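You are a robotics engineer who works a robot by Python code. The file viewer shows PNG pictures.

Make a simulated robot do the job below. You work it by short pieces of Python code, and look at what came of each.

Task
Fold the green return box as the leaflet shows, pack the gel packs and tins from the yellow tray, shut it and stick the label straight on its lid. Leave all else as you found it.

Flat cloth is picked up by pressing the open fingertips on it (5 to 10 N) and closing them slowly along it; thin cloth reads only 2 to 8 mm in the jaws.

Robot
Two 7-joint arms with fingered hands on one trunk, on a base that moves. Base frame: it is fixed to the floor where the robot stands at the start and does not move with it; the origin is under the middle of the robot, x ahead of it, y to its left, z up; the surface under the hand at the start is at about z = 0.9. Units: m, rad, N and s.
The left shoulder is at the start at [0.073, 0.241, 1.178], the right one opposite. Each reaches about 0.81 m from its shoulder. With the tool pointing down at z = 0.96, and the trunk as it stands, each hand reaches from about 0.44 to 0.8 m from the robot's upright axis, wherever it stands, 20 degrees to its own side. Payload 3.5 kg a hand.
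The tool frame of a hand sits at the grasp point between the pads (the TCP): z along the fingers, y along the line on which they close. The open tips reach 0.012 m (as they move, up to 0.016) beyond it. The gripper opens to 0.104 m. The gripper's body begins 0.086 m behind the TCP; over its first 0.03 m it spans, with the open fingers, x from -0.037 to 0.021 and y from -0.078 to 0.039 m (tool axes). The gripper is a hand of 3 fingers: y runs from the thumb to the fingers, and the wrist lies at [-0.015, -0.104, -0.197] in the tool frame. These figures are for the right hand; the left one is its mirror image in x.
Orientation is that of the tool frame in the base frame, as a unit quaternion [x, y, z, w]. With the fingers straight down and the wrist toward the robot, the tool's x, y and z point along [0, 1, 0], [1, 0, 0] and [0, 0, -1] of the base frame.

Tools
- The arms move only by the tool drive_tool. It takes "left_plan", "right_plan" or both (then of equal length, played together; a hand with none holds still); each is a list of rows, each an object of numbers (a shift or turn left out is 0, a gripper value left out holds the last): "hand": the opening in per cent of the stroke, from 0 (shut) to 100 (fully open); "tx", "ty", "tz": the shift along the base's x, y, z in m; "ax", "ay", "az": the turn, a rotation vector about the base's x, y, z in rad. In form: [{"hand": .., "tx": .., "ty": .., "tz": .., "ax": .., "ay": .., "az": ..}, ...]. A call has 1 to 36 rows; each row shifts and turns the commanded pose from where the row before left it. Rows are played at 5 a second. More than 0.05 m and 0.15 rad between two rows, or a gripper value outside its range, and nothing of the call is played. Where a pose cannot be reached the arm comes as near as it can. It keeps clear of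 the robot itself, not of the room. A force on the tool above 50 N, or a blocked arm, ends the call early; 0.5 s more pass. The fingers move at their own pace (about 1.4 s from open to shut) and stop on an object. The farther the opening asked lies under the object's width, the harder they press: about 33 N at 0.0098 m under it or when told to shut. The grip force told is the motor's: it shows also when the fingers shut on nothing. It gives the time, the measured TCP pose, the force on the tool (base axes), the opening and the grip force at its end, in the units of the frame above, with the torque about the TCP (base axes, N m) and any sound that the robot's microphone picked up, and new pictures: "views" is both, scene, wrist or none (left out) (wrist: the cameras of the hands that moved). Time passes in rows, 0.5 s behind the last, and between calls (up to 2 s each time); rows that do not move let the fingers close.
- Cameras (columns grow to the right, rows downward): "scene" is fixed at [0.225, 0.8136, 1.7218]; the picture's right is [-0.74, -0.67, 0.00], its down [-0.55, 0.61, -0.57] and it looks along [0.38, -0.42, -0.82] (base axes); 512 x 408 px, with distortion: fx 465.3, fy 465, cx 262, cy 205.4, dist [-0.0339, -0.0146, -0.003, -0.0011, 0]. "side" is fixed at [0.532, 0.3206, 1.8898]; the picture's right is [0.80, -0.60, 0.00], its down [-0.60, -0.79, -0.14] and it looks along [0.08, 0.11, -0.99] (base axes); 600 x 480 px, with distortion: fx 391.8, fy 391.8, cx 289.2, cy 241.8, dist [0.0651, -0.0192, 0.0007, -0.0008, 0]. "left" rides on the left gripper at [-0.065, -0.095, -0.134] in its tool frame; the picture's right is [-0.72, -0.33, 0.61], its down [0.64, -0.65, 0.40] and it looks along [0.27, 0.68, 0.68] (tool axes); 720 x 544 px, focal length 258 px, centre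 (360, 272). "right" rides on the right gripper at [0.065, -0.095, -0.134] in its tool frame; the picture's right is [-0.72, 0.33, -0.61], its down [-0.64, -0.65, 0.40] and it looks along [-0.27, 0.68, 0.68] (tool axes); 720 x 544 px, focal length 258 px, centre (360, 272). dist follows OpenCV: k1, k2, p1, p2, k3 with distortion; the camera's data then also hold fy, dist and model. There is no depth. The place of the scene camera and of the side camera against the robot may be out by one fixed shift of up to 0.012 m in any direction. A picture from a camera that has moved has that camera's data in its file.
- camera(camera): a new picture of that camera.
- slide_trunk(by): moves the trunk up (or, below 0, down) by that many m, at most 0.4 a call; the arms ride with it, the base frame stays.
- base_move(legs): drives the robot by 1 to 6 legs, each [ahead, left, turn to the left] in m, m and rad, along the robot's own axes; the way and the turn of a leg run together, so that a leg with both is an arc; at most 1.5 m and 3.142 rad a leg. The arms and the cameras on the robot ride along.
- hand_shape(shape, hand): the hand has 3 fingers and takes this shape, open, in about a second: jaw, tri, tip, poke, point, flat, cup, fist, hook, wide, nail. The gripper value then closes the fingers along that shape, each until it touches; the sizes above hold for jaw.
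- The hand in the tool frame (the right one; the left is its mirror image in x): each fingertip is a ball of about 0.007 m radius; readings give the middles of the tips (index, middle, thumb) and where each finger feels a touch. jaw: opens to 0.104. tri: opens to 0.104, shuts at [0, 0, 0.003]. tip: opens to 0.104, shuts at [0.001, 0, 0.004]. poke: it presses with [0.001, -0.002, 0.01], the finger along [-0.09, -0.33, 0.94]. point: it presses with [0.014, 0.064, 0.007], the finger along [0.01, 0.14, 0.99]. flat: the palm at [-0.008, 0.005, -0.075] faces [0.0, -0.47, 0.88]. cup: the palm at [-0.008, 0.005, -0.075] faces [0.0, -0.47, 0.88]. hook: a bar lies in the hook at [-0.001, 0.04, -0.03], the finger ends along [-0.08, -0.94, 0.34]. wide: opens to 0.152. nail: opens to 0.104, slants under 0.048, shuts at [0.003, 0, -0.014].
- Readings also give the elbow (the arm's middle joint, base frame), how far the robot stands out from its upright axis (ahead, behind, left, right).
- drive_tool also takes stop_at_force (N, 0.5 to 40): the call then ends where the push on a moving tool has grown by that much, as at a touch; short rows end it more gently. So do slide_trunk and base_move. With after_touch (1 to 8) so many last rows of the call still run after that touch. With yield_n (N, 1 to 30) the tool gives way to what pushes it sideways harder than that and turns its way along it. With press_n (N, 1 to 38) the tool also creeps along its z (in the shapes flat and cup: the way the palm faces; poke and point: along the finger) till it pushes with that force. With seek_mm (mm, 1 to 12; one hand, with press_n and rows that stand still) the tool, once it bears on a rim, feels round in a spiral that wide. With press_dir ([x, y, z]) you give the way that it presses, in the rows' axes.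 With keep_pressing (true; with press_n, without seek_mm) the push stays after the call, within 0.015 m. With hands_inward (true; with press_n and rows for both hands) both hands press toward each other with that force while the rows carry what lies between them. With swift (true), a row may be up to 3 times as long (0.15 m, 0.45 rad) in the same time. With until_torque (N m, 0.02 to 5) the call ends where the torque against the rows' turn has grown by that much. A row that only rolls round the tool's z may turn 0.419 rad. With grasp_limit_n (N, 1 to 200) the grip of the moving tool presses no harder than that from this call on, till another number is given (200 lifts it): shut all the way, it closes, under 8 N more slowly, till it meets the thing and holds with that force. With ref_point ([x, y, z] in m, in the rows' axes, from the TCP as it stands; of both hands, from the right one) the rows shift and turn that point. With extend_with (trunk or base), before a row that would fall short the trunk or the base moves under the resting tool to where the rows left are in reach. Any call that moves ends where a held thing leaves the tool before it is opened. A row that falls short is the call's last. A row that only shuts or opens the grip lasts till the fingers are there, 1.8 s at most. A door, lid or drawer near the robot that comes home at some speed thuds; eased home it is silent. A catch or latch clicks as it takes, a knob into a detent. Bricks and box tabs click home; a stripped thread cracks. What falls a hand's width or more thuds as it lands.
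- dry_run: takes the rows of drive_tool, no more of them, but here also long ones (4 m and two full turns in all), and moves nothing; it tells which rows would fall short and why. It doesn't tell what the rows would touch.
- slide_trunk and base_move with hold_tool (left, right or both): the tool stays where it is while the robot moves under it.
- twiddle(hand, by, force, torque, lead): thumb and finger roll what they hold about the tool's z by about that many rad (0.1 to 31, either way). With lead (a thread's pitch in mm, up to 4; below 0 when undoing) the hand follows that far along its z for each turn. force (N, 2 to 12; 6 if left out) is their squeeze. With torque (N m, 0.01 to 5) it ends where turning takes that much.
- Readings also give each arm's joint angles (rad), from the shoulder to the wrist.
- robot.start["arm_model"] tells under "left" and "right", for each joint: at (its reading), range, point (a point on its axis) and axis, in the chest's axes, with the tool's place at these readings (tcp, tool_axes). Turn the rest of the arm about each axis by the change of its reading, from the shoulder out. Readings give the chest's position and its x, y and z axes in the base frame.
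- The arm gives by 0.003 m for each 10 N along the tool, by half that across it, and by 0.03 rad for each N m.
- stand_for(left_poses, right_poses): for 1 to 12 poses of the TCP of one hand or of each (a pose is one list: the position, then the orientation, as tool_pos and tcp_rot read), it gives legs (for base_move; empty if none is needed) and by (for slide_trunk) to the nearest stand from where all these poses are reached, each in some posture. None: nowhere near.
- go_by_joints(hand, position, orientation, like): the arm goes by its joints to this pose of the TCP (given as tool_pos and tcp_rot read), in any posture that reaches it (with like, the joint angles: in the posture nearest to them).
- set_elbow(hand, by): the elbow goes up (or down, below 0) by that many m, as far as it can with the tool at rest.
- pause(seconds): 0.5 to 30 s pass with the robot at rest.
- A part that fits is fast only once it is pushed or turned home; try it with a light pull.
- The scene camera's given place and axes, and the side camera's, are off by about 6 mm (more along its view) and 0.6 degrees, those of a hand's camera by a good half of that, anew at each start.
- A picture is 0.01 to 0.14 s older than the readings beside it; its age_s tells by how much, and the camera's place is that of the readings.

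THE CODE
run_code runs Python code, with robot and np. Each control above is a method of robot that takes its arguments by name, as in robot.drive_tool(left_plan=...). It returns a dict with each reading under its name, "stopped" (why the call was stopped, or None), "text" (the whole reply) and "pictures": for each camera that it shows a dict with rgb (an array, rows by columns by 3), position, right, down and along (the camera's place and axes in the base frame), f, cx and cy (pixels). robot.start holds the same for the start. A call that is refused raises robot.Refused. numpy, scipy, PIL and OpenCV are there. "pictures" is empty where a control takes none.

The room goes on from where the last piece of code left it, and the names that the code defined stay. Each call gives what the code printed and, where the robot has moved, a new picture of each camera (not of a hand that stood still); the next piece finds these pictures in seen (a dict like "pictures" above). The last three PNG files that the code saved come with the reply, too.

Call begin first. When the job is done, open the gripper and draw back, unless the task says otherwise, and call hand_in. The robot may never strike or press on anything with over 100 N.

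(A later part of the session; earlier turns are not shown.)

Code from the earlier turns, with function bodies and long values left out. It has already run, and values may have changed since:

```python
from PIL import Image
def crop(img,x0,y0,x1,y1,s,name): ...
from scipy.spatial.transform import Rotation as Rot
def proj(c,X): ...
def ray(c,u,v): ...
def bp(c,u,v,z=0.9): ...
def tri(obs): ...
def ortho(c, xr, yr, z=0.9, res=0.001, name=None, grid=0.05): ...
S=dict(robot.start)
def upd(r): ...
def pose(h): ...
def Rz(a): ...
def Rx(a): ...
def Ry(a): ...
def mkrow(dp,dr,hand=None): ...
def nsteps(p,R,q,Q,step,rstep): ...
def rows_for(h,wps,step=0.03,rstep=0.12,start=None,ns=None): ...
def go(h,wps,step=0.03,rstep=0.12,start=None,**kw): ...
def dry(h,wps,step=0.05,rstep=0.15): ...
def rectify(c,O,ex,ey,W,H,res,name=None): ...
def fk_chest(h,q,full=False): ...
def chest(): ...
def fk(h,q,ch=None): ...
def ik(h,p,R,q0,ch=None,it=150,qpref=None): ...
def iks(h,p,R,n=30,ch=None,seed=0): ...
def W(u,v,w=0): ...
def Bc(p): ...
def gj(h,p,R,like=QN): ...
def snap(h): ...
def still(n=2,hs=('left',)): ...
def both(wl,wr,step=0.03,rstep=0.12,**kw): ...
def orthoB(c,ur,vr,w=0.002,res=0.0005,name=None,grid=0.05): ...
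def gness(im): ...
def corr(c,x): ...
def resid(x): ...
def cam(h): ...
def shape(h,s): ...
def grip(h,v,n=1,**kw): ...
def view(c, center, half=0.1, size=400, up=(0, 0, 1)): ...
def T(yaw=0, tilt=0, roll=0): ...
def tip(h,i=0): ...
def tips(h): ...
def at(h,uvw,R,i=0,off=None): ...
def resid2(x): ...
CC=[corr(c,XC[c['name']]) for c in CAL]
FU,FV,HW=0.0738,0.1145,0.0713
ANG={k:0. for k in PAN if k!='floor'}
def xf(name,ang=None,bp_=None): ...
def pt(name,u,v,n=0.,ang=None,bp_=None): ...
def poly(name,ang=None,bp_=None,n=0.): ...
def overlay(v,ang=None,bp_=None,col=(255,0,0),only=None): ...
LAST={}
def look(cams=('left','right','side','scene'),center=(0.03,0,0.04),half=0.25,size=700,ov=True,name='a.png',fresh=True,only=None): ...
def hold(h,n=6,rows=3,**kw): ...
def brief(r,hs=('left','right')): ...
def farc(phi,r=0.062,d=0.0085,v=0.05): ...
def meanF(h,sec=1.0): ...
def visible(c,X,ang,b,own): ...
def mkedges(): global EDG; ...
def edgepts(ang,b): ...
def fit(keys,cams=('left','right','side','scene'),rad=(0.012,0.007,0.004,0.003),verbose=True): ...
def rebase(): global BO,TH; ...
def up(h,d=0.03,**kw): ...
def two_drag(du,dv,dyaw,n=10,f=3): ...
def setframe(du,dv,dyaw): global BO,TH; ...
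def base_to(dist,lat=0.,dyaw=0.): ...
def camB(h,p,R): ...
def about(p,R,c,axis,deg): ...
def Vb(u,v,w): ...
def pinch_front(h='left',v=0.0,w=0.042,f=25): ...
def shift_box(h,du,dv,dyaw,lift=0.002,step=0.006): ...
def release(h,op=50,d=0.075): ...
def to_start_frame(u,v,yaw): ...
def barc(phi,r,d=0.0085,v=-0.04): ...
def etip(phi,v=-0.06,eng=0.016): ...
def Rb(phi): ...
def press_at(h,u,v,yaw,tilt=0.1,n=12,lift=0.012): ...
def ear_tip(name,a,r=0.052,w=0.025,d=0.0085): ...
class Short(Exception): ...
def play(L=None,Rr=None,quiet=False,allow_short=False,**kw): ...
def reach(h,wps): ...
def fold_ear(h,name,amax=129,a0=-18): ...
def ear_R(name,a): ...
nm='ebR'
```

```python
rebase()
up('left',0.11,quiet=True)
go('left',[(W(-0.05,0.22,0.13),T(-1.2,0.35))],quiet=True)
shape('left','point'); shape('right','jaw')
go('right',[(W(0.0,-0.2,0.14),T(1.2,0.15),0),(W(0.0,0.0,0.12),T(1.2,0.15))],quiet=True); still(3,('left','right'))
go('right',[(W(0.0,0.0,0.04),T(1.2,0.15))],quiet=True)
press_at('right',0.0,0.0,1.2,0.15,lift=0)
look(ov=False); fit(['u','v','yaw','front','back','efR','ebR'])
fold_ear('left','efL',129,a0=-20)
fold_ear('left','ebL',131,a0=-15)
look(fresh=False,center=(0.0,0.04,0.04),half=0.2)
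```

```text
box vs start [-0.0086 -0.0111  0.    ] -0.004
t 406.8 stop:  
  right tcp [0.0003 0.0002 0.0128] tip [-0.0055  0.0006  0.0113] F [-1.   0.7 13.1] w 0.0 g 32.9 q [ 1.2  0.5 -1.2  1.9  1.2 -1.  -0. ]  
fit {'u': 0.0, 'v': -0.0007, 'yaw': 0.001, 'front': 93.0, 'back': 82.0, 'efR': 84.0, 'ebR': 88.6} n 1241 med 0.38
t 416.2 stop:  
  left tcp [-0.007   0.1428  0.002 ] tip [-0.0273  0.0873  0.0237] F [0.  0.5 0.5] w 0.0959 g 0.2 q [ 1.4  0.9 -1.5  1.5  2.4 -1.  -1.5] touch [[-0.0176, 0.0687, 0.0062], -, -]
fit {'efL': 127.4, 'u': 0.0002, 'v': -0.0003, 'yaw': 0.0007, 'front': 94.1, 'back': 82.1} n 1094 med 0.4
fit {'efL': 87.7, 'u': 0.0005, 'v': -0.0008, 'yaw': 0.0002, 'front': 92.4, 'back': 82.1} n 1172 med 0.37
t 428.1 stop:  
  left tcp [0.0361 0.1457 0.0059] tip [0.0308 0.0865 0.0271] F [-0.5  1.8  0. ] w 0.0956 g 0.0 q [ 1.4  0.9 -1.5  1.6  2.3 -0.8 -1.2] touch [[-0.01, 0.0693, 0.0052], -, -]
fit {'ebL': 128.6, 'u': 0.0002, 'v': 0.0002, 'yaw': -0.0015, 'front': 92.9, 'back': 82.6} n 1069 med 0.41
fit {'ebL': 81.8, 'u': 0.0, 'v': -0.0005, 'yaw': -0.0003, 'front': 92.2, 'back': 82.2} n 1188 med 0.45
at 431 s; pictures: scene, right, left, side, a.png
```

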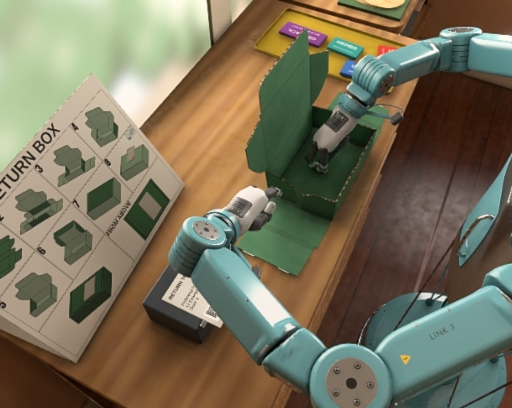

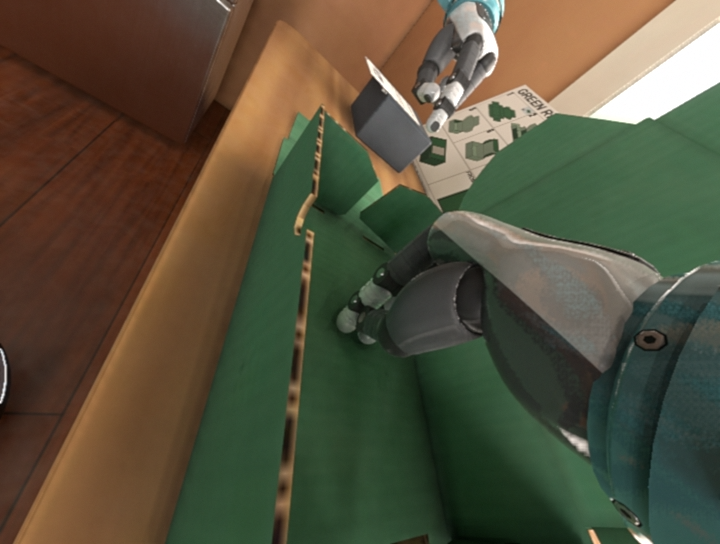

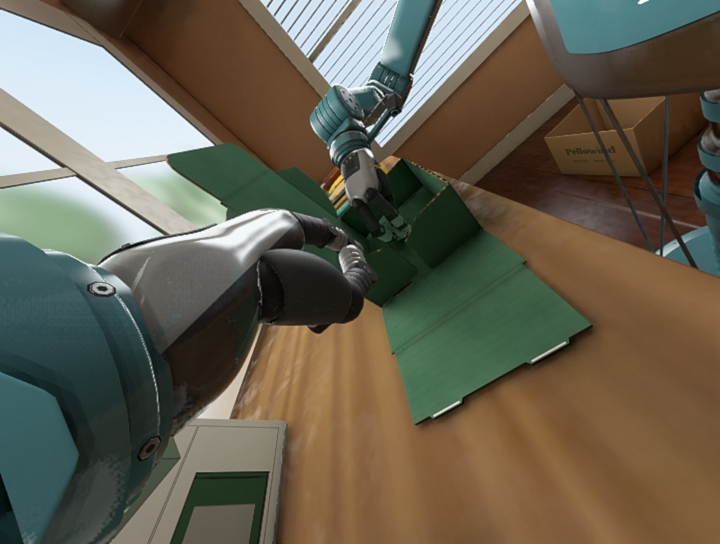

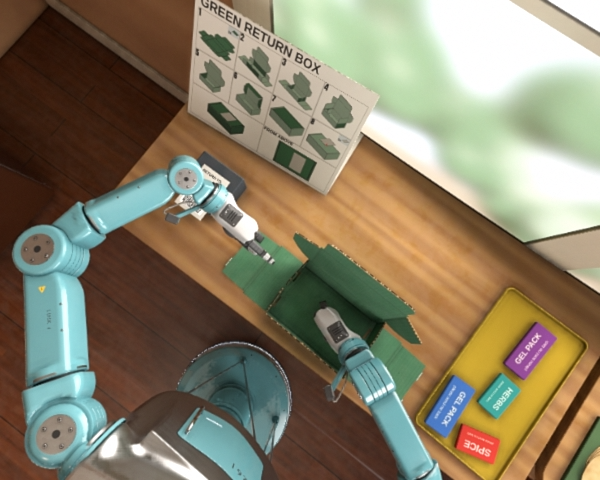

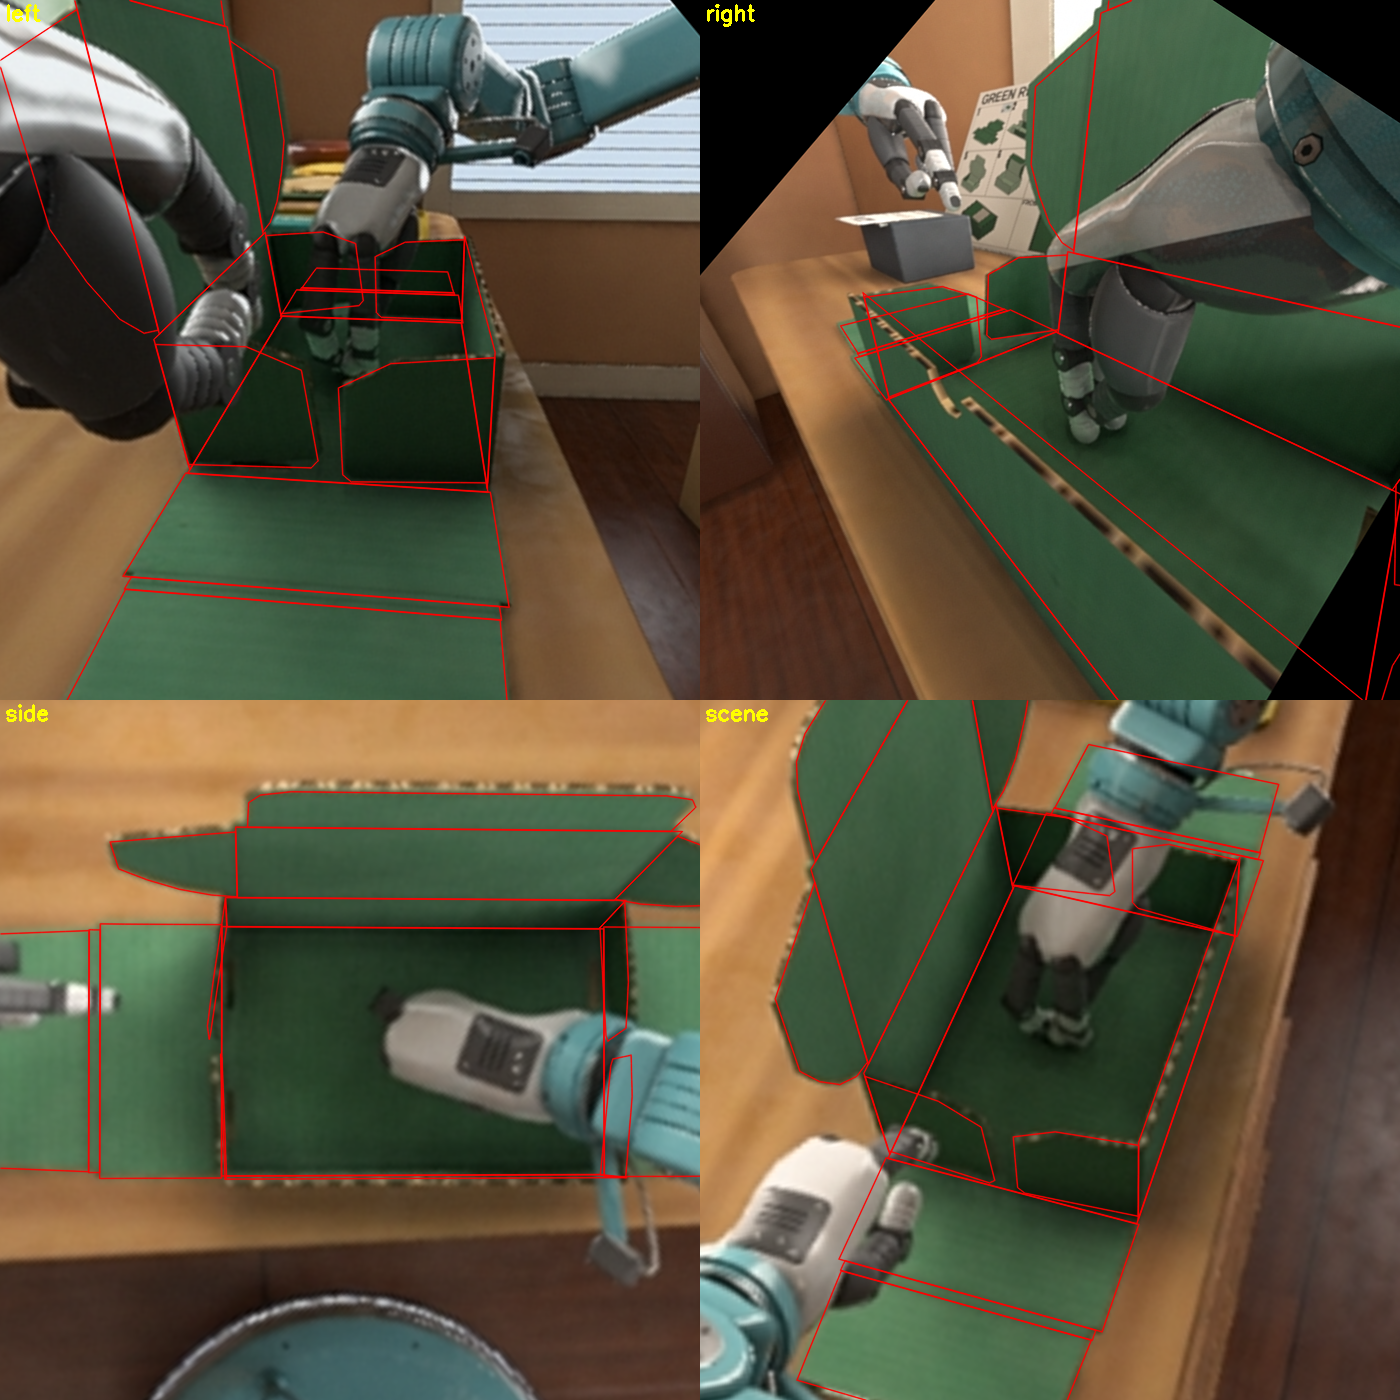

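```python
up('right',0.11,quiet=True)
both([(W(-0.12,0.24,0.17),T(-1.0,0.2))],[(W(-0.10,-0.24,0.17),T(1.0,0.2))])
shape('left','jaw')
look(ov=False); fit(['u','v','yaw','front','back','efR','ebR','efL','ebL']); rebase()
orthoB(LAST['side'],(-0.2,0.15),(-0.45,0.6),w=-0.004,res=0.00075,name='a.png')
a=orthoB(CC[2],(-0.1,0.2),(0.3,0.6),w=0.07,res=0.0005); b=orthoB(LAST['side'],(-0.1,0.2),(0.3,0.6),w=0.07,res=0.0005);c=orthoB(LAST['scene'],(-0.1,0.2),(0.3,0.6),w=0.07,res=0.0005)
Image.fromarray(np.hstack([a,b,c])).save('b.png')
```

```text
t 435.3 stop:  
  left tcp [-0.1188  0.2404  0.17  ] tip [-0.097   0.1815  0.1824] F [-0.5 -0.2 -0.2] w 0.0956 g 0.1 q [ 1.7  1.6 -1.3  2.4  2.  -0.9 -0.3]  
  right tcp [-0.1003 -0.2407  0.1726] tip [-0.1073 -0.2415  0.1706] F [ 0.3 -0.1  1. ] w 0.0 g 33.0 q [ 1.1  1.6 -0.7  2.3  2.  -0.9 -0.3]  
fit {'u': 0.0005, 'v': -0.0007, 'yaw': -0.0017, 'front': 92.2, 'back': 82.3, 'efR': 90.1, 'ebR': 85.2, 'efL': 87.6, 'ebL': 87.3} n 1489 med 0.37
box vs start [-0.008  -0.0118  0.    ] -0.006
at 437 s; pictures: scene, right, left, side, a.png, b.png
```

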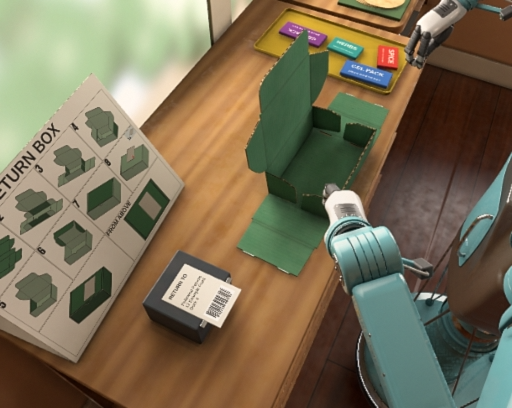

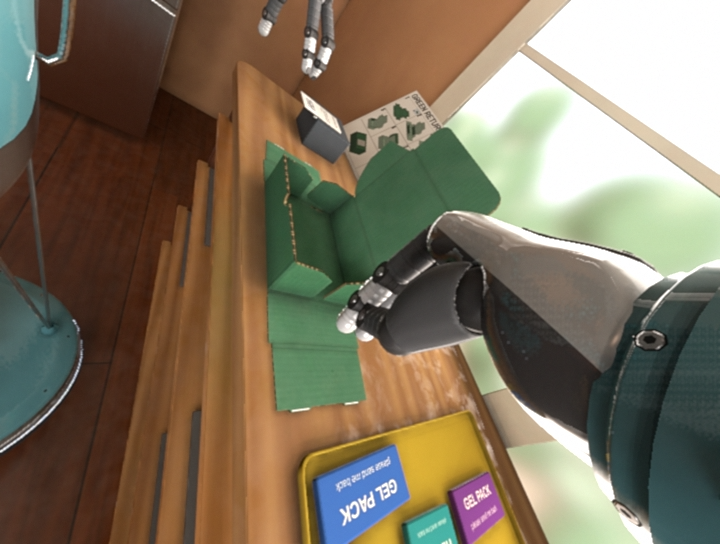

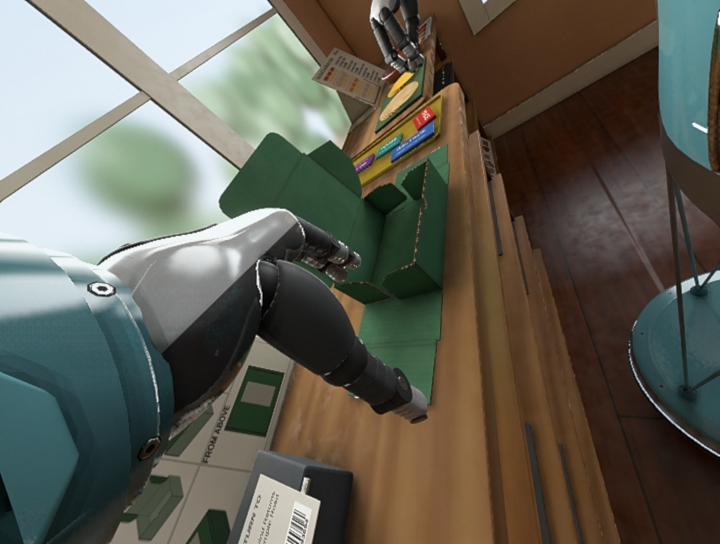

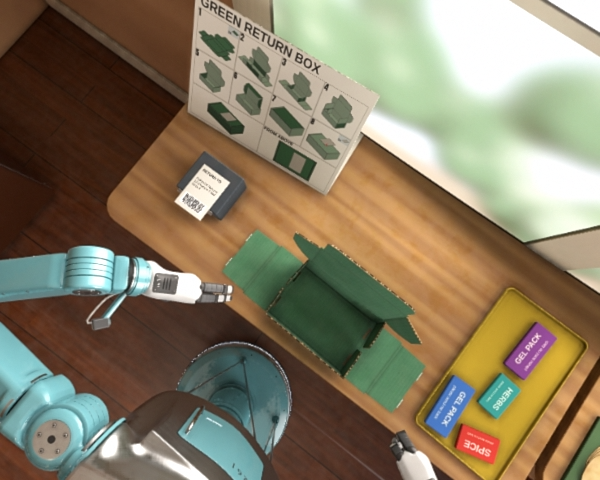

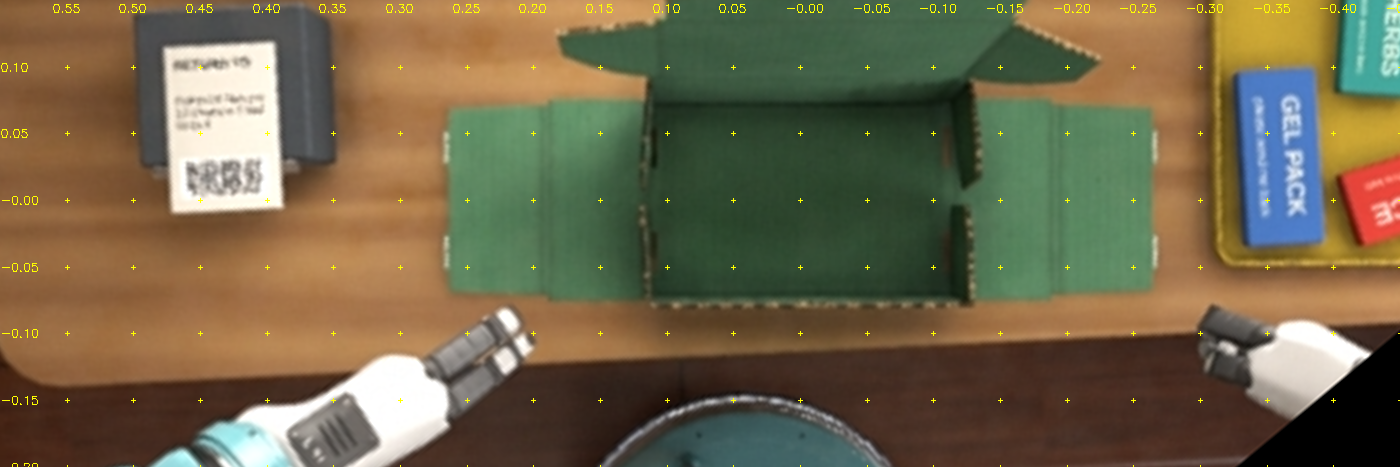

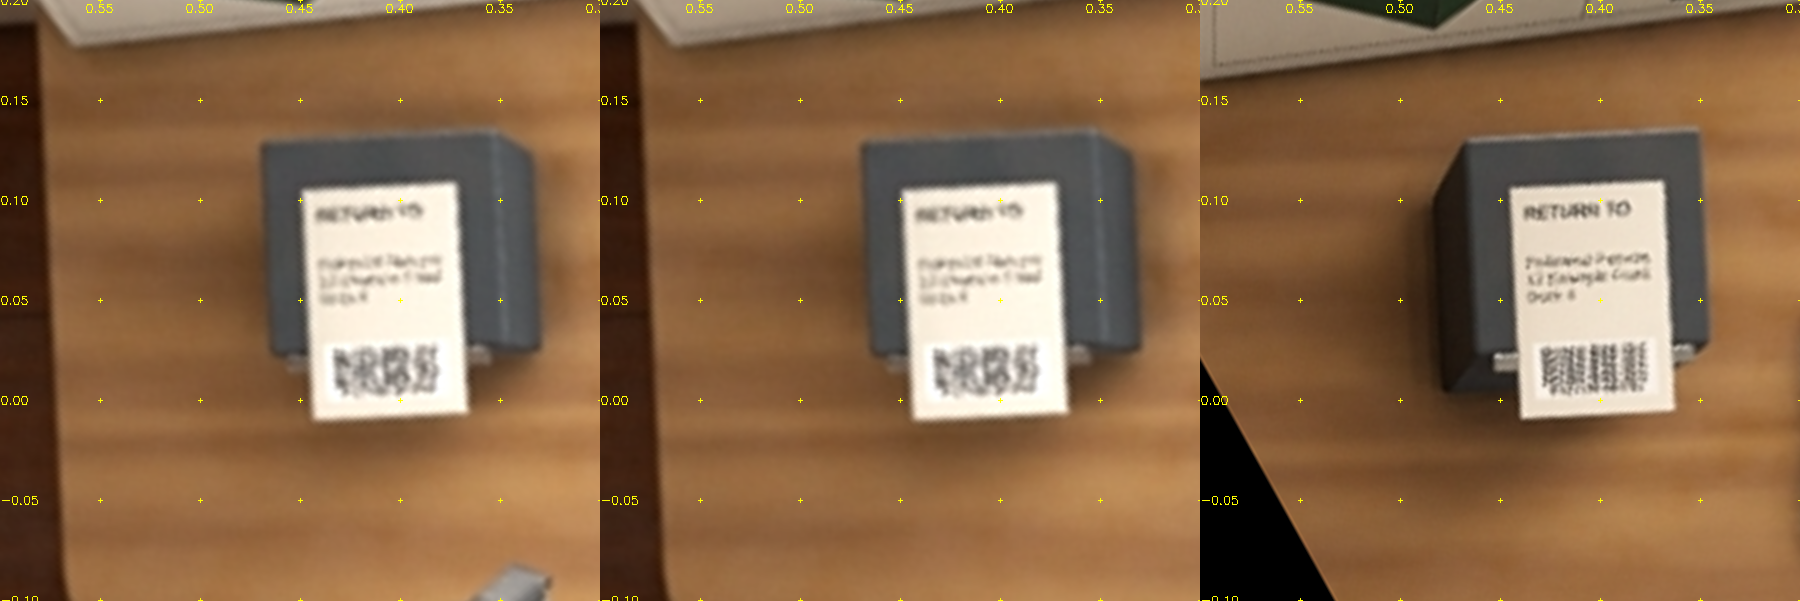

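```python
ANG['front']=88
base_to(0.57,0.0,0.047)
pinch_front('left')
shift_box('left',-0.072,0.0,0.047,lift=0.0)
release('left')
look(ov=False); fit(['u','v','yaw'],rad=(0.02,0.012,0.007,0.004,0.003)); fit(['u','v','yaw','front','back','efR','ebR','efL','ebL']); rebase()
orthoB(LAST['side'],(-0.15,0.15),(-0.45,0.45),w=-0.004,res=0.00075,name='b.png')
look(fresh=False,cams=('right','scene'))
```

```text
t 440.4 stop:  
  left tcp [-0.2227  0.2576  0.1698] tip [-0.1944  0.2055  0.1784] F [ 1.3  0.5 -0.6] w 0.0961 g 0.2 q [ 1.7  1.6 -1.3  2.4  2.  -0.9 -0.3]  
  right tcp [-0.182  -0.2228  0.1726] tip [-0.189  -0.2239  0.1706] F [-0.1 -0.2 -0.5] w 0.0 g 33.0 q [ 1.1  1.6 -0.7  2.3  1.9 -0.9 -0.3]  
base in B [-0.5734 -0.0018  0.    ] 0.045
t 449.8 stop:  
  left tcp [-0.0747 -0.0015  0.0419] tip [-0.0724 -0.0078  0.0374] F [-0.4  0.6  0.4] w 0.0 g 25.6 q [ 1.6  0.2 -1.6  1.8  0.9 -1.5  1.5] touch [[-0.0058, -0.0007, 0.0041], [0.0098, -0.0002, 0.0044], [-0.0006, -0.0041, 0.0029]]
t 452.6 stop:  
  left tcp [-0.1487 -0.0027  0.0434] tip [-0.1461 -0.0089  0.0389] F [0.2 1.1 0. ] w 0.0 g 24.8 q [ 1.6  0.2 -1.6  2.   0.9 -1.7  1.8] touch [[-0.0057, -0.0014, 0.0039], [0.0114, -0.0007, 0.004], [-0.0001, -0.0042, 0.0034]]
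fit {'u': -0.0753, 'v': 0.0001, 'yaw': 0.029} n 1288 med 0.49
fit {'u': -0.076, 'v': -0.0001, 'yaw': 0.0293, 'front': 93.3, 'back': 81.7, 'efR': 90.4, 'ebR': 86.3, 'efL': 88.0, 'ebL': 89.3} n 1339 med 0.38
box vs start [-0.084  -0.0115  0.    ] 0.024
at 456 s; pictures: scene, right, left, side, b.png, a.png
```

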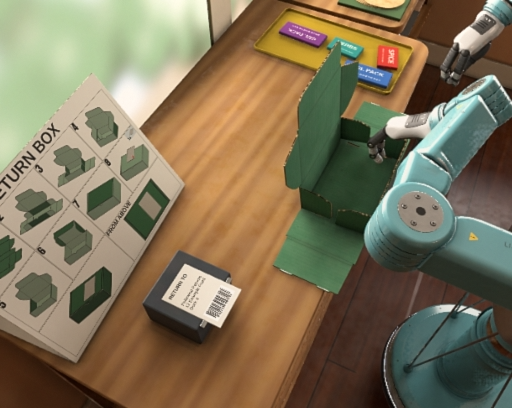

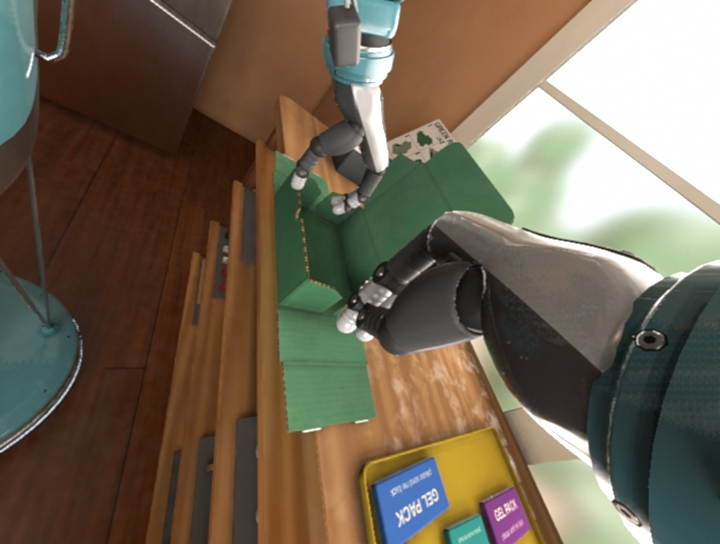

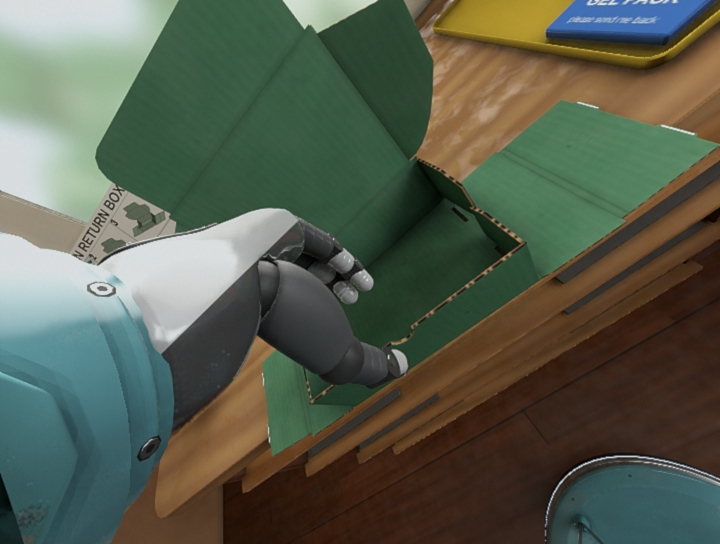

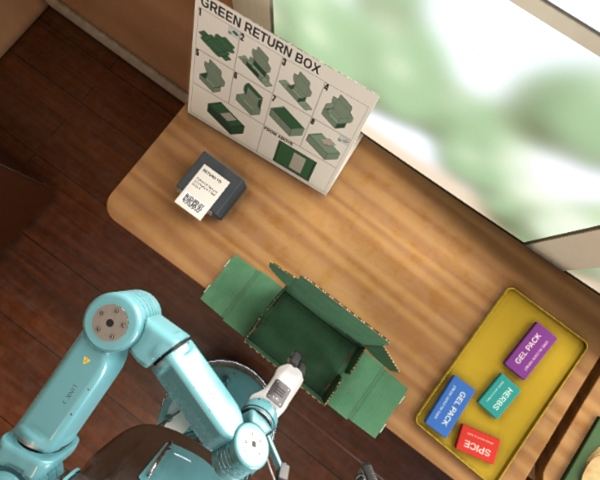

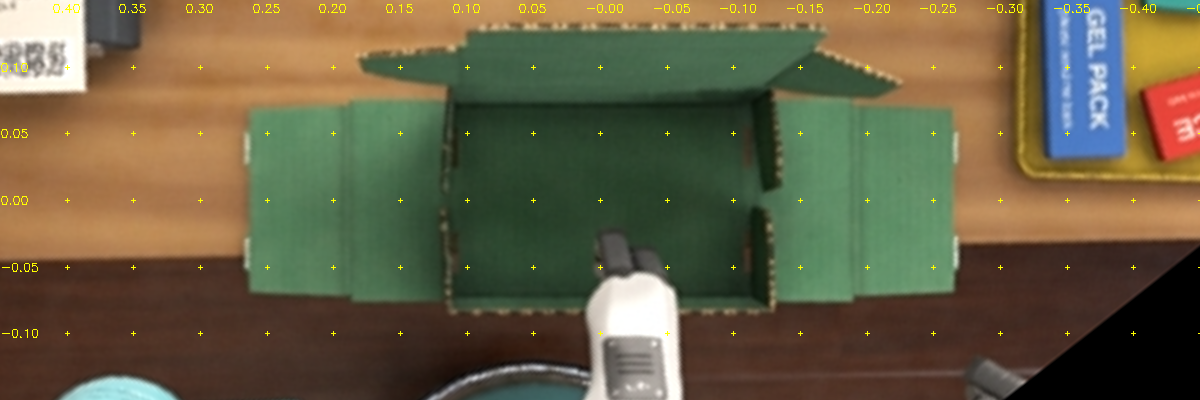

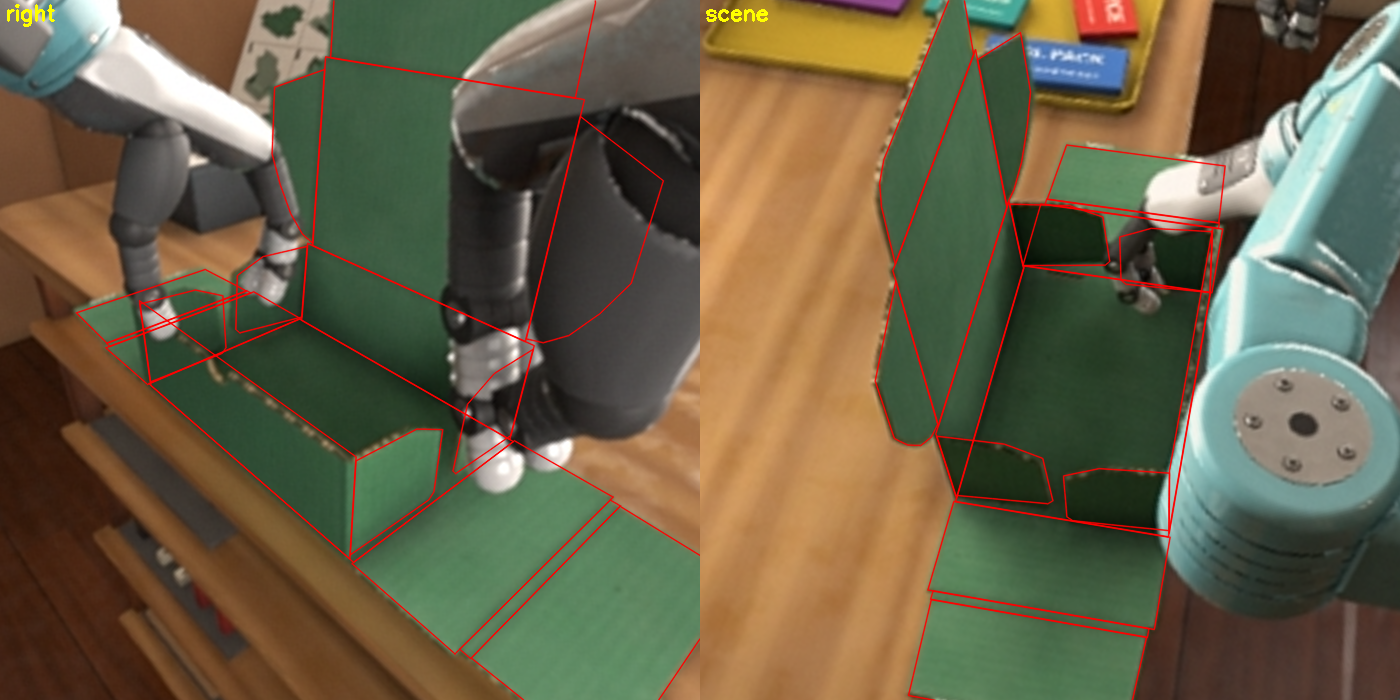

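```python
ANG['front']=90
go('left',[(W(0.0,-0.02,0.12),T(-1.2,0.15),0)],quiet=True); still(3)
go('left',[(W(0.005,-0.02,0.04),T(-1.2,0.15))],quiet=True)
press_at('left',0.005,-0.02,1.2,0.15,lift=0)
shape('right','point'); still(2,('right',))
def flap_sw(psi,th,rho,d=0.0085):
    D=lambda a: np.array([np.cos(np.radians(a)),np.sin(np.radians(a))])
    return np.array([0,0.0015])+0.0715*D(psi)+0.0065*D(psi+th/2)+rho*D(psi+th)+d*D(psi+th-90)
def lift_flap(h,go2=True):
    s=1 if h=='left' else -1
    Rf=lambda psi: T(-s*np.interp(psi,[0,15,60],[0.5,0.5,1.15]),np.interp(psi,[0,15,60],[0.85,0.85,0.55]))
    def tp(psi):
        q=flap_sw(psi,0,np.interp(psi,[0,20,80],[0.025,0.025,0.045])); return (np.interp(psi,[0,15,50],[-0.057,-0.055,-0.025]),s*(FV+q[0]),q[1])
    w1=[at(h,(-0.11,s*0.23,0.08),Rf(0)),at(h,(-0.11,s*0.23,-0.025),Rf(0))]; w2=[at(h,(-0.058,s*0.217,-0.025),Rf(0))]
    w3=[at(h,tp(a),Rf(a)) for a in (0,8,15,25,35,45,55,65,75,85)]
    print(reach(h,w1+w2+w3))
    go(h,w1,quiet=True); go(h,w2,step=0.01,stop_at_force=3)
    if S['stopped']: return
    go(h,w3,step=0.012,stop_at_force=7)
lift_flap('right')
print(meanF('right'))
ANG.update(sideR=82,spR=2,inR=2); look(ov=False); fit(['u','v','yaw','sideR','inR'],rad=(0.02,0.012,0.007,0.004,0.003))
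look(fresh=False,center=(0.0,-0.08,0.06),half=0.2)
```

```text
t 463.7 stop:  
  left tcp [ 0.0047 -0.0212  0.0128] tip [-0.0022 -0.0176  0.0114] F [-0.1  1.3 11.4] w 0.0 g 32.7 q [ 1.5  0.4 -1.6  1.7  1.3 -0.7  0. ]  
[0.268 0.352 0.364 0.35  0.339 0.329 0.332 0.343 0.36  0.379 0.381 0.37  0.36 ]
t 467.7 stop:  ['right hand out of reach, approached as far as the arm can: row 4 (row 4: joint 4 at its end (1 is at the shoulder); short by 0.021 m and 0.122 rad)']
  right tcp [-0.1226 -0.239   0.1124] tip [-0.0958 -0.1881  0.1407] F [ 0.  -0.2  0.6] w 0.0 g 0.1 q [ 1.1  1.9 -1.3  2.5  2.1 -0.2 -0.7]  
Traceback (most recent call last):
  File "code50", line 21, in <module>
    lift_flap('right')
    ~~~~~~~~~^^^^^^^^^
  File "code50", line 18, in lift_flap
    go(h,w1,quiet=True); go(h,w2,step=0.01,stop_at_force=3)
    ~~^^^^^^^^^^^^^^^^^
  File "code5", line 38, in go
    return play(L=rows,**kw) if h=='left' else play(Rr=rows,**kw)
                                               ~~~~^^^^^^^^^^^^^^
  File "code43", line 15, in play
    brief(r,hs); raise Short()
                 ^^^^^^^^^^^^^
Short
at 468 s; pictures: scene, right, left, side
```

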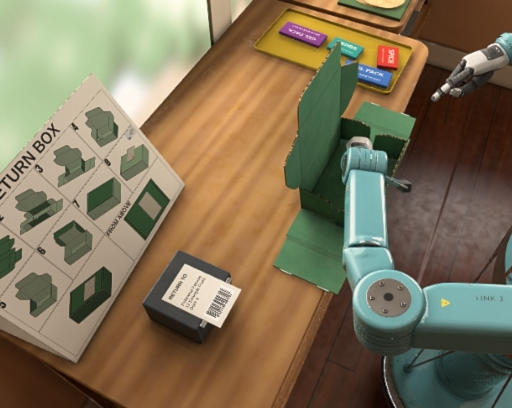

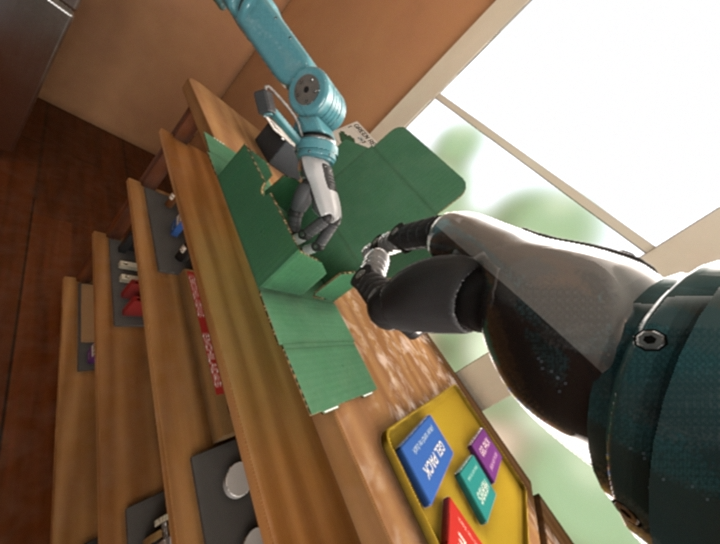

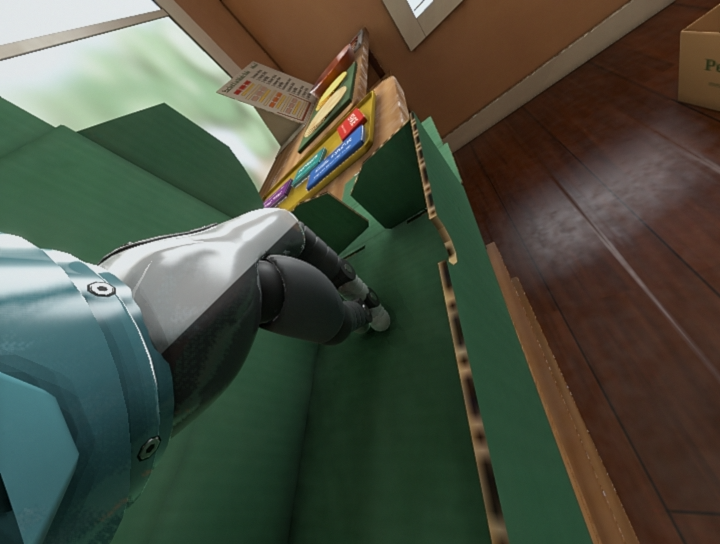

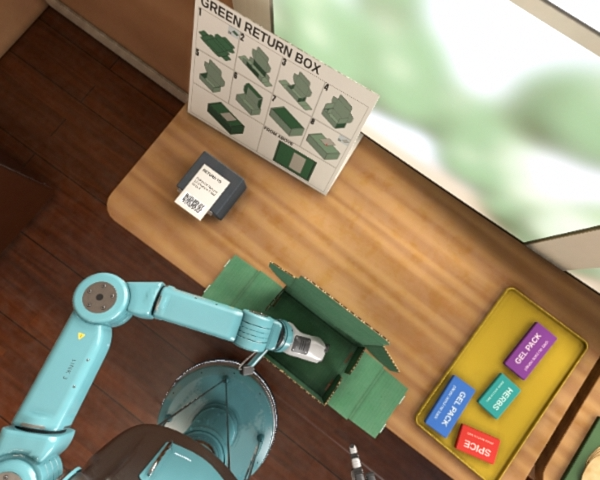

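```python
def check(h,wps,start=None):
    p,R=start or pose(h); L=[]
    for w in wps:
        q=p if w[0] is None else np.array(w[0]); Q=R if w[1] is None else w[1]
        dr=(Q*R.inv()).as_rotvec()
        for s in (0.2,0.4,0.6,0.8,1): L.append((p+(q-p)*s,Rot.from_rotvec(dr*s)*R))
        p,R=q,Q
    d=reach(h,L); return d.min(),d.max()
def go(h,wps,step=0.03,rstep=0.12,start=None,force=False,**kw):
    lo,hi=check(h,wps,start); d0=reach(h,[pose(h)])[0]
    if not force and (lo<min(0.243,d0-0.002) or hi>max(0.585,d0+0.002)): raise Exception('reach %s %.3f %.3f'%(h,lo,hi))
    rows=rows_for(h,wps,step,rstep,start)
    return play(L=rows,**kw) if h=='left' else play(Rr=rows,**kw)
def lift_flap(h):
    s=1 if h=='left' else -1
    Rf=lambda psi: T(-s*np.interp(psi,[0,15,60],[0.55,0.55,1.15]),np.interp(psi,[0,15,60],[0.85,0.85,0.55]))
    def tp(psi):
        q=flap_sw(psi,0,np.interp(psi,[0,20,80],[0.025,0.025,0.045])); return (np.interp(psi,[0,15,50],[-0.057,-0.055,-0.025]),s*(FV+q[0]),q[1])
    w1=[at(h,(-0.11,s*0.25,0.10),T(-s*1.0,0.6)),at(h,(-0.11,s*0.24,0.03),T(-s*0.8,0.8)),at(h,(-0.11,s*0.23,-0.025),Rf(0))]; w2=[at(h,(-0.058,s*0.217,-0.025),Rf(0))]
    w3=[at(h,tp(a),Rf(a)) for a in (0,8,15,25,35,45,55,65,75,85)]
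    go(h,w1,quiet=True); go(h,w2,step=0.01,stop_at_force=3)
    if S['stopped']: return
    go(h,w3,step=0.012,stop_at_force=7)
lift_flap('right')
print(meanF('right'))
ANG.update(sideR=82,spR=2,inR=2); look(ov=False); fit(['u','v','yaw','sideR','inR'],rad=(0.02,0.012,0.007,0.004,0.003))
look(fresh=False,center=(0.0,-0.08,0.06),half=0.2)
```

```text
t 469.3 stop:  ['right hand out of reach, approached as far as the arm can: row 5 (row 5: joint 3, 5 at its end (1 is at the shoulder); short by 0.003 m and 0.017 rad)']
  right tcp [-0.1286 -0.2908  0.016 ] tip [-0.1099 -0.2456  0.0575] F [ 0.2 -0.3  0.2] w 0.0 g 0.1 q [ 2.1  2.  -2.5  2.1  2.9 -0.6 -1.9]  
Traceback (most recent call last):
  File "code51", line 25, in <module>
    lift_flap('right')
    ~~~~~~~~~^^^^^^^^^
  File "code51", line 22, in lift_flap
    go(h,w1,quiet=True); go(h,w2,step=0.01,stop_at_force=3)
    ~~^^^^^^^^^^^^^^^^^
  File "code51", line 14, in go
    return play(L=rows,**kw) if h=='left' else play(Rr=rows,**kw)
                                               ~~~~^^^^^^^^^^^^^^
  File "code43", line 15, in play
    brief(r,hs); raise Short()
                 ^^^^^^^^^^^^^
Short
at 469 s; pictures: scene, right, side
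```

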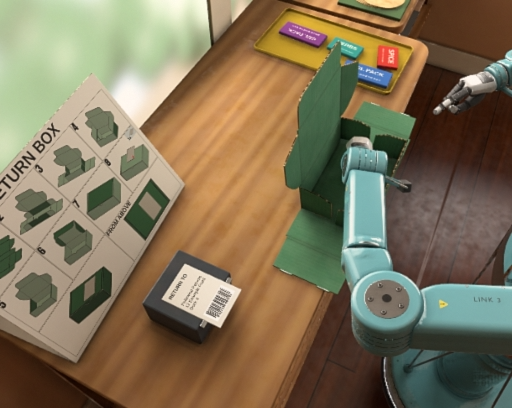

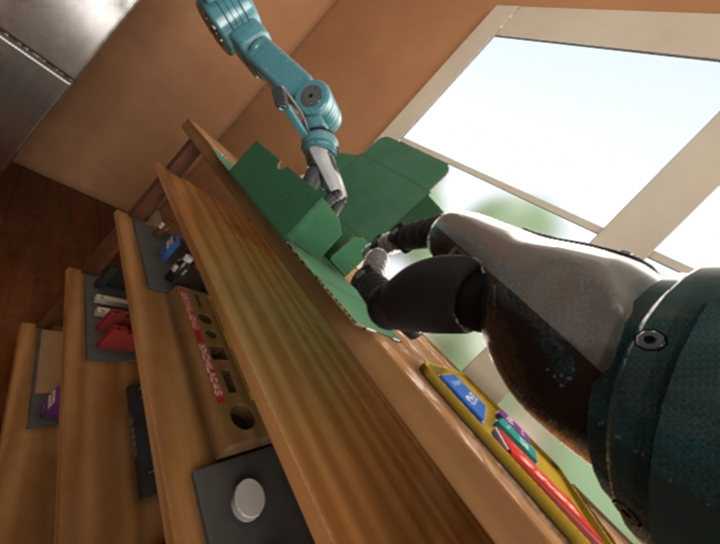

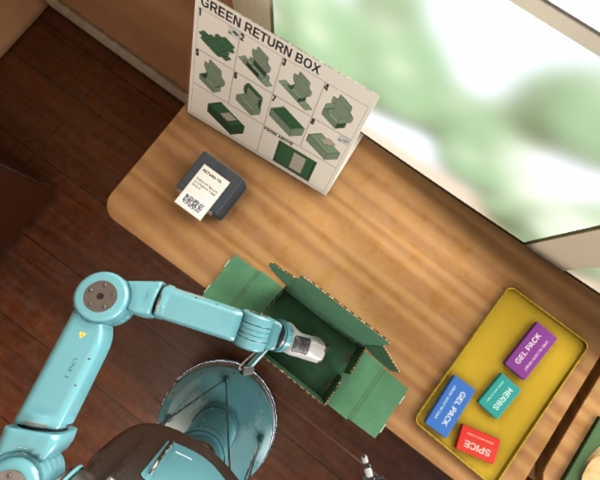

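```python
s=-1
for nm,w in [('low',at('right',(-0.11,s*0.23,-0.025),T(0.55,0.85))),('low2',at('right',(-0.11,s*0.23,-0.025),T(0.3,0.8))),('end',at('right',(-0.025,s*0.135,0.12),T(1.15,0.55)))]:
    print(nm)
    sols=sorted(iks('right',*w,n=25),key=lambda o:o[2][2])
    for o in sols[::2]: print(round(o[0],2),o[1].round(2),Bc(o[2]).round(2))
```

```text
low
0.04 [ 0.02 -0.36  1.08  2.03  1.46 -1.65 -1.49] [-0.44 -0.14 -0.02]
0.03 [ 0.04 -0.37  1.1   2.03  1.44 -1.68 -1.5 ] [-0.44 -0.14 -0.01]
0.03 [ 0.04 -0.37  1.1   2.03 -1.7   1.68  1.65] [-0.44 -0.14 -0.01]
0.2 [-0.67  0.62  0.22  2.03  2.66 -0.48 -2.14] [-0.57 -0.41  0.09]
0.43 [-0.72  0.89  0.06  2.04  0.29  0.45  0.33] [-0.54 -0.46  0.13]
0.43 [-0.72  0.92  0.04  2.03  0.35  0.46  0.27] [-0.53 -0.47  0.14]
0.43 [-0.72  0.96  0.01  2.03  0.47  0.48  0.17] [-0.53 -0.47  0.14]
0.03 [-0.72  0.97  0.01  2.03 -2.67 -0.48 -2.97] [-0.52 -0.47  0.14]
0.44 [-0.71  1.11 -0.1   2.03  0.77  0.57 -0.08] [-0.5  -0.49  0.16]
low2
0.03 [-0.37 -0.37  0.74  2.21  1.52 -1.1  -1.48] [-0.54 -0.13  0.01]
0.04 [-0.37 -0.37  0.74  2.21  1.52 -1.09 -1.48] [-0.54 -0.14  0.01]
0.04 [-0.37 -0.36  0.73  2.21  1.52 -1.09 -1.48] [-0.54 -0.14  0.01]
0.3 [-0.64  0.07  0.39  2.21  1.81 -0.54 -1.55] [-0.61 -0.26  0.05]
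0.3 [-0.76  0.49  0.16  2.21 -0.22  0.18  0.63] [-0.61 -0.37  0.09]
0.3 [-0.78  0.58  0.11  2.21  0.38  0.19  0.07] [-0.6 -0.4  0.1]
0.3 [-0.79  0.73  0.04  2.21  0.96  0.29 -0.46] [-0.58 -0.43  0.12]
0.03 [ 2.94  1.77  2.22  2.21 -1.56 -1.    2.33] [-0.42 -0.52  0.19]
end
0.05 [ 0.57  0.08  0.48  2.02  1.26 -1.96 -0.79] [-0.27 -0.26  0.01]
0.27 [ 0.48  0.28  0.34  2.02  1.4  -1.73 -0.73] [-0.3  -0.32  0.01]
0.32 [ 0.46  0.33  0.32  2.02  1.43 -1.69 -0.72] [-0.3  -0.33  0.01]
0.5 [ 0.41  0.51  0.2   2.02  1.55 -1.48 -0.7 ] [-0.32 -0.38  0.03]
0.5 [ 0.51  1.2  -0.4   2.02  2.08 -0.75 -0.9 ] [-0.34 -0.5   0.17]
0.03 [-1.12  1.78  0.98  2.02 -0.32  0.46  1.65] [-0.32 -0.51  0.29]
0.03 [-1.11  1.78  0.96  2.02  2.83 -0.46 -1.5 ] [-0.32 -0.51  0.29]
0.34 [-0.82  1.86  0.6   2.02 -0.02  0.44  1.39] [-0.32 -0.51  0.31]
0.04 [ 2.14 -0.27  2.31  2.02 -1.25 -1.97 -2.75] [-0.14 -0.16  0.38]
at 469 s; pictures: none, as the robot has not moved
```

```python
def elbow(h,by):
    r=upd(robot.set_elbow(hand=h,by=by)); brief(r,[h]); print('  elbow',Bc(S[h+'_elbow']))
print(Bc(S['right_elbow']))
elbow('right',-0.3)
```

```text
[-0.5056 -0.5081  0.2058]
t 470.2 stop:  ['right hand out of reach, approached as far as the arm can: row 1']
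  right tcp [-0.1288 -0.2906  0.0159] tip [-0.1102 -0.2452  0.0572] F [0.2 0.8 0.4] w 0.0 g 0.1 q [ 2.3  2.1 -2.6  2.1  2.7 -0.6 -1.8]  
  elbow [-0.513  -0.4951  0.1842]
at 470 s; pictures: scene, side
```

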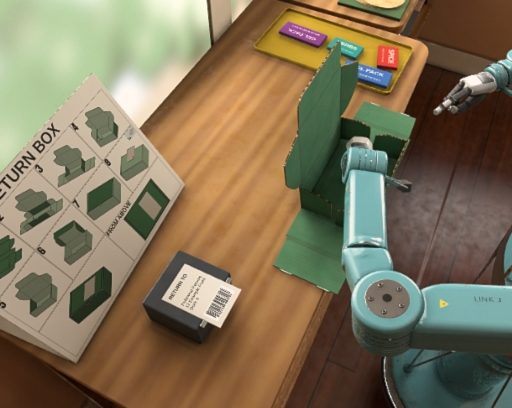

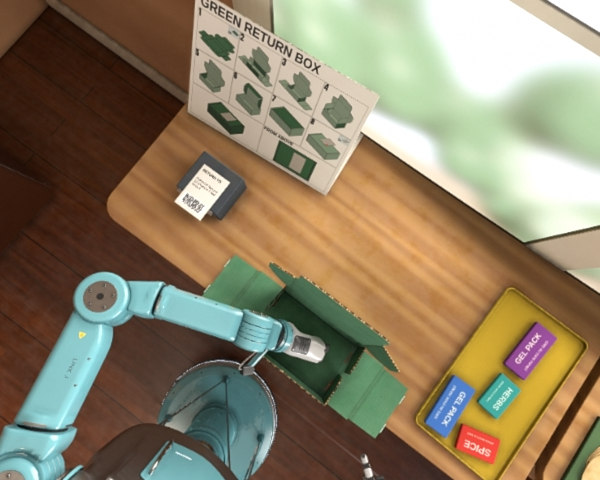

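```python
def jsim(h,w,like):
    q0=np.array(S[h+'_joint angles']); q1,e=ik(h,w[0],w[1],like); print('target',q1.round(2),round(e,4))
    for s in np.linspace(0,1,7):
        P_,A_,pts,_=fk(h,q0+(q1-q0)*s); print('  tip',Bc(P_+A_@np.array(S[h+'_fingertips'][0])).round(2),'wrist',Bc(pts[5]).round(2),'elbow',Bc(pts[3]).round(2))
    return q1
go('right',[at('right',(-0.10,-0.38,0.14),T(1.0,0.5))])
w=at('right',(-0.12,-0.36,0.12),T(0.9,0.6))
q1=jsim('right',w,[0.1,0.6,0.2,2.0,1.6,-1.2,-0.9])
```

```text
t 471.8 stop:  
  right tcp [-0.1165 -0.4323  0.1088] tip [-0.0994 -0.3785  0.1392] F [ 0.1 -0.3  0.6] w 0.0 g 0.0 q [ 2.1  1.9 -2.   1.7  2.6 -1.2 -1.4]  
target [-0.25  0.75  0.94  1.85  2.04 -1.51 -1.05] 0.0002
  tip [-0.1  -0.38  0.14] wrist [-0.2  -0.6   0.23] elbow [-0.47 -0.52  0.24]
  tip [-0.08 -0.34  0.17] wrist [-0.14 -0.55  0.3 ] elbow [-0.42 -0.53  0.28]
  tip [-0.07 -0.28  0.18] wrist [-0.09 -0.49  0.32] elbow [-0.37 -0.52  0.27]
  tip [-0.07 -0.23  0.18] wrist [-0.07 -0.45  0.31] elbow [-0.33 -0.51  0.23]
  tip [-0.07 -0.22  0.18] wrist [-0.08 -0.46  0.28] elbow [-0.34 -0.5   0.17]
  tip [-0.08 -0.26  0.16] wrist [-0.14 -0.51  0.23] elbow [-0.39 -0.47  0.11]
  tip [-0.12 -0.36  0.12] wrist [-0.25 -0.57  0.19] elbow [-0.48 -0.45  0.08]
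at 472 s; pictures: scene, right, side
```

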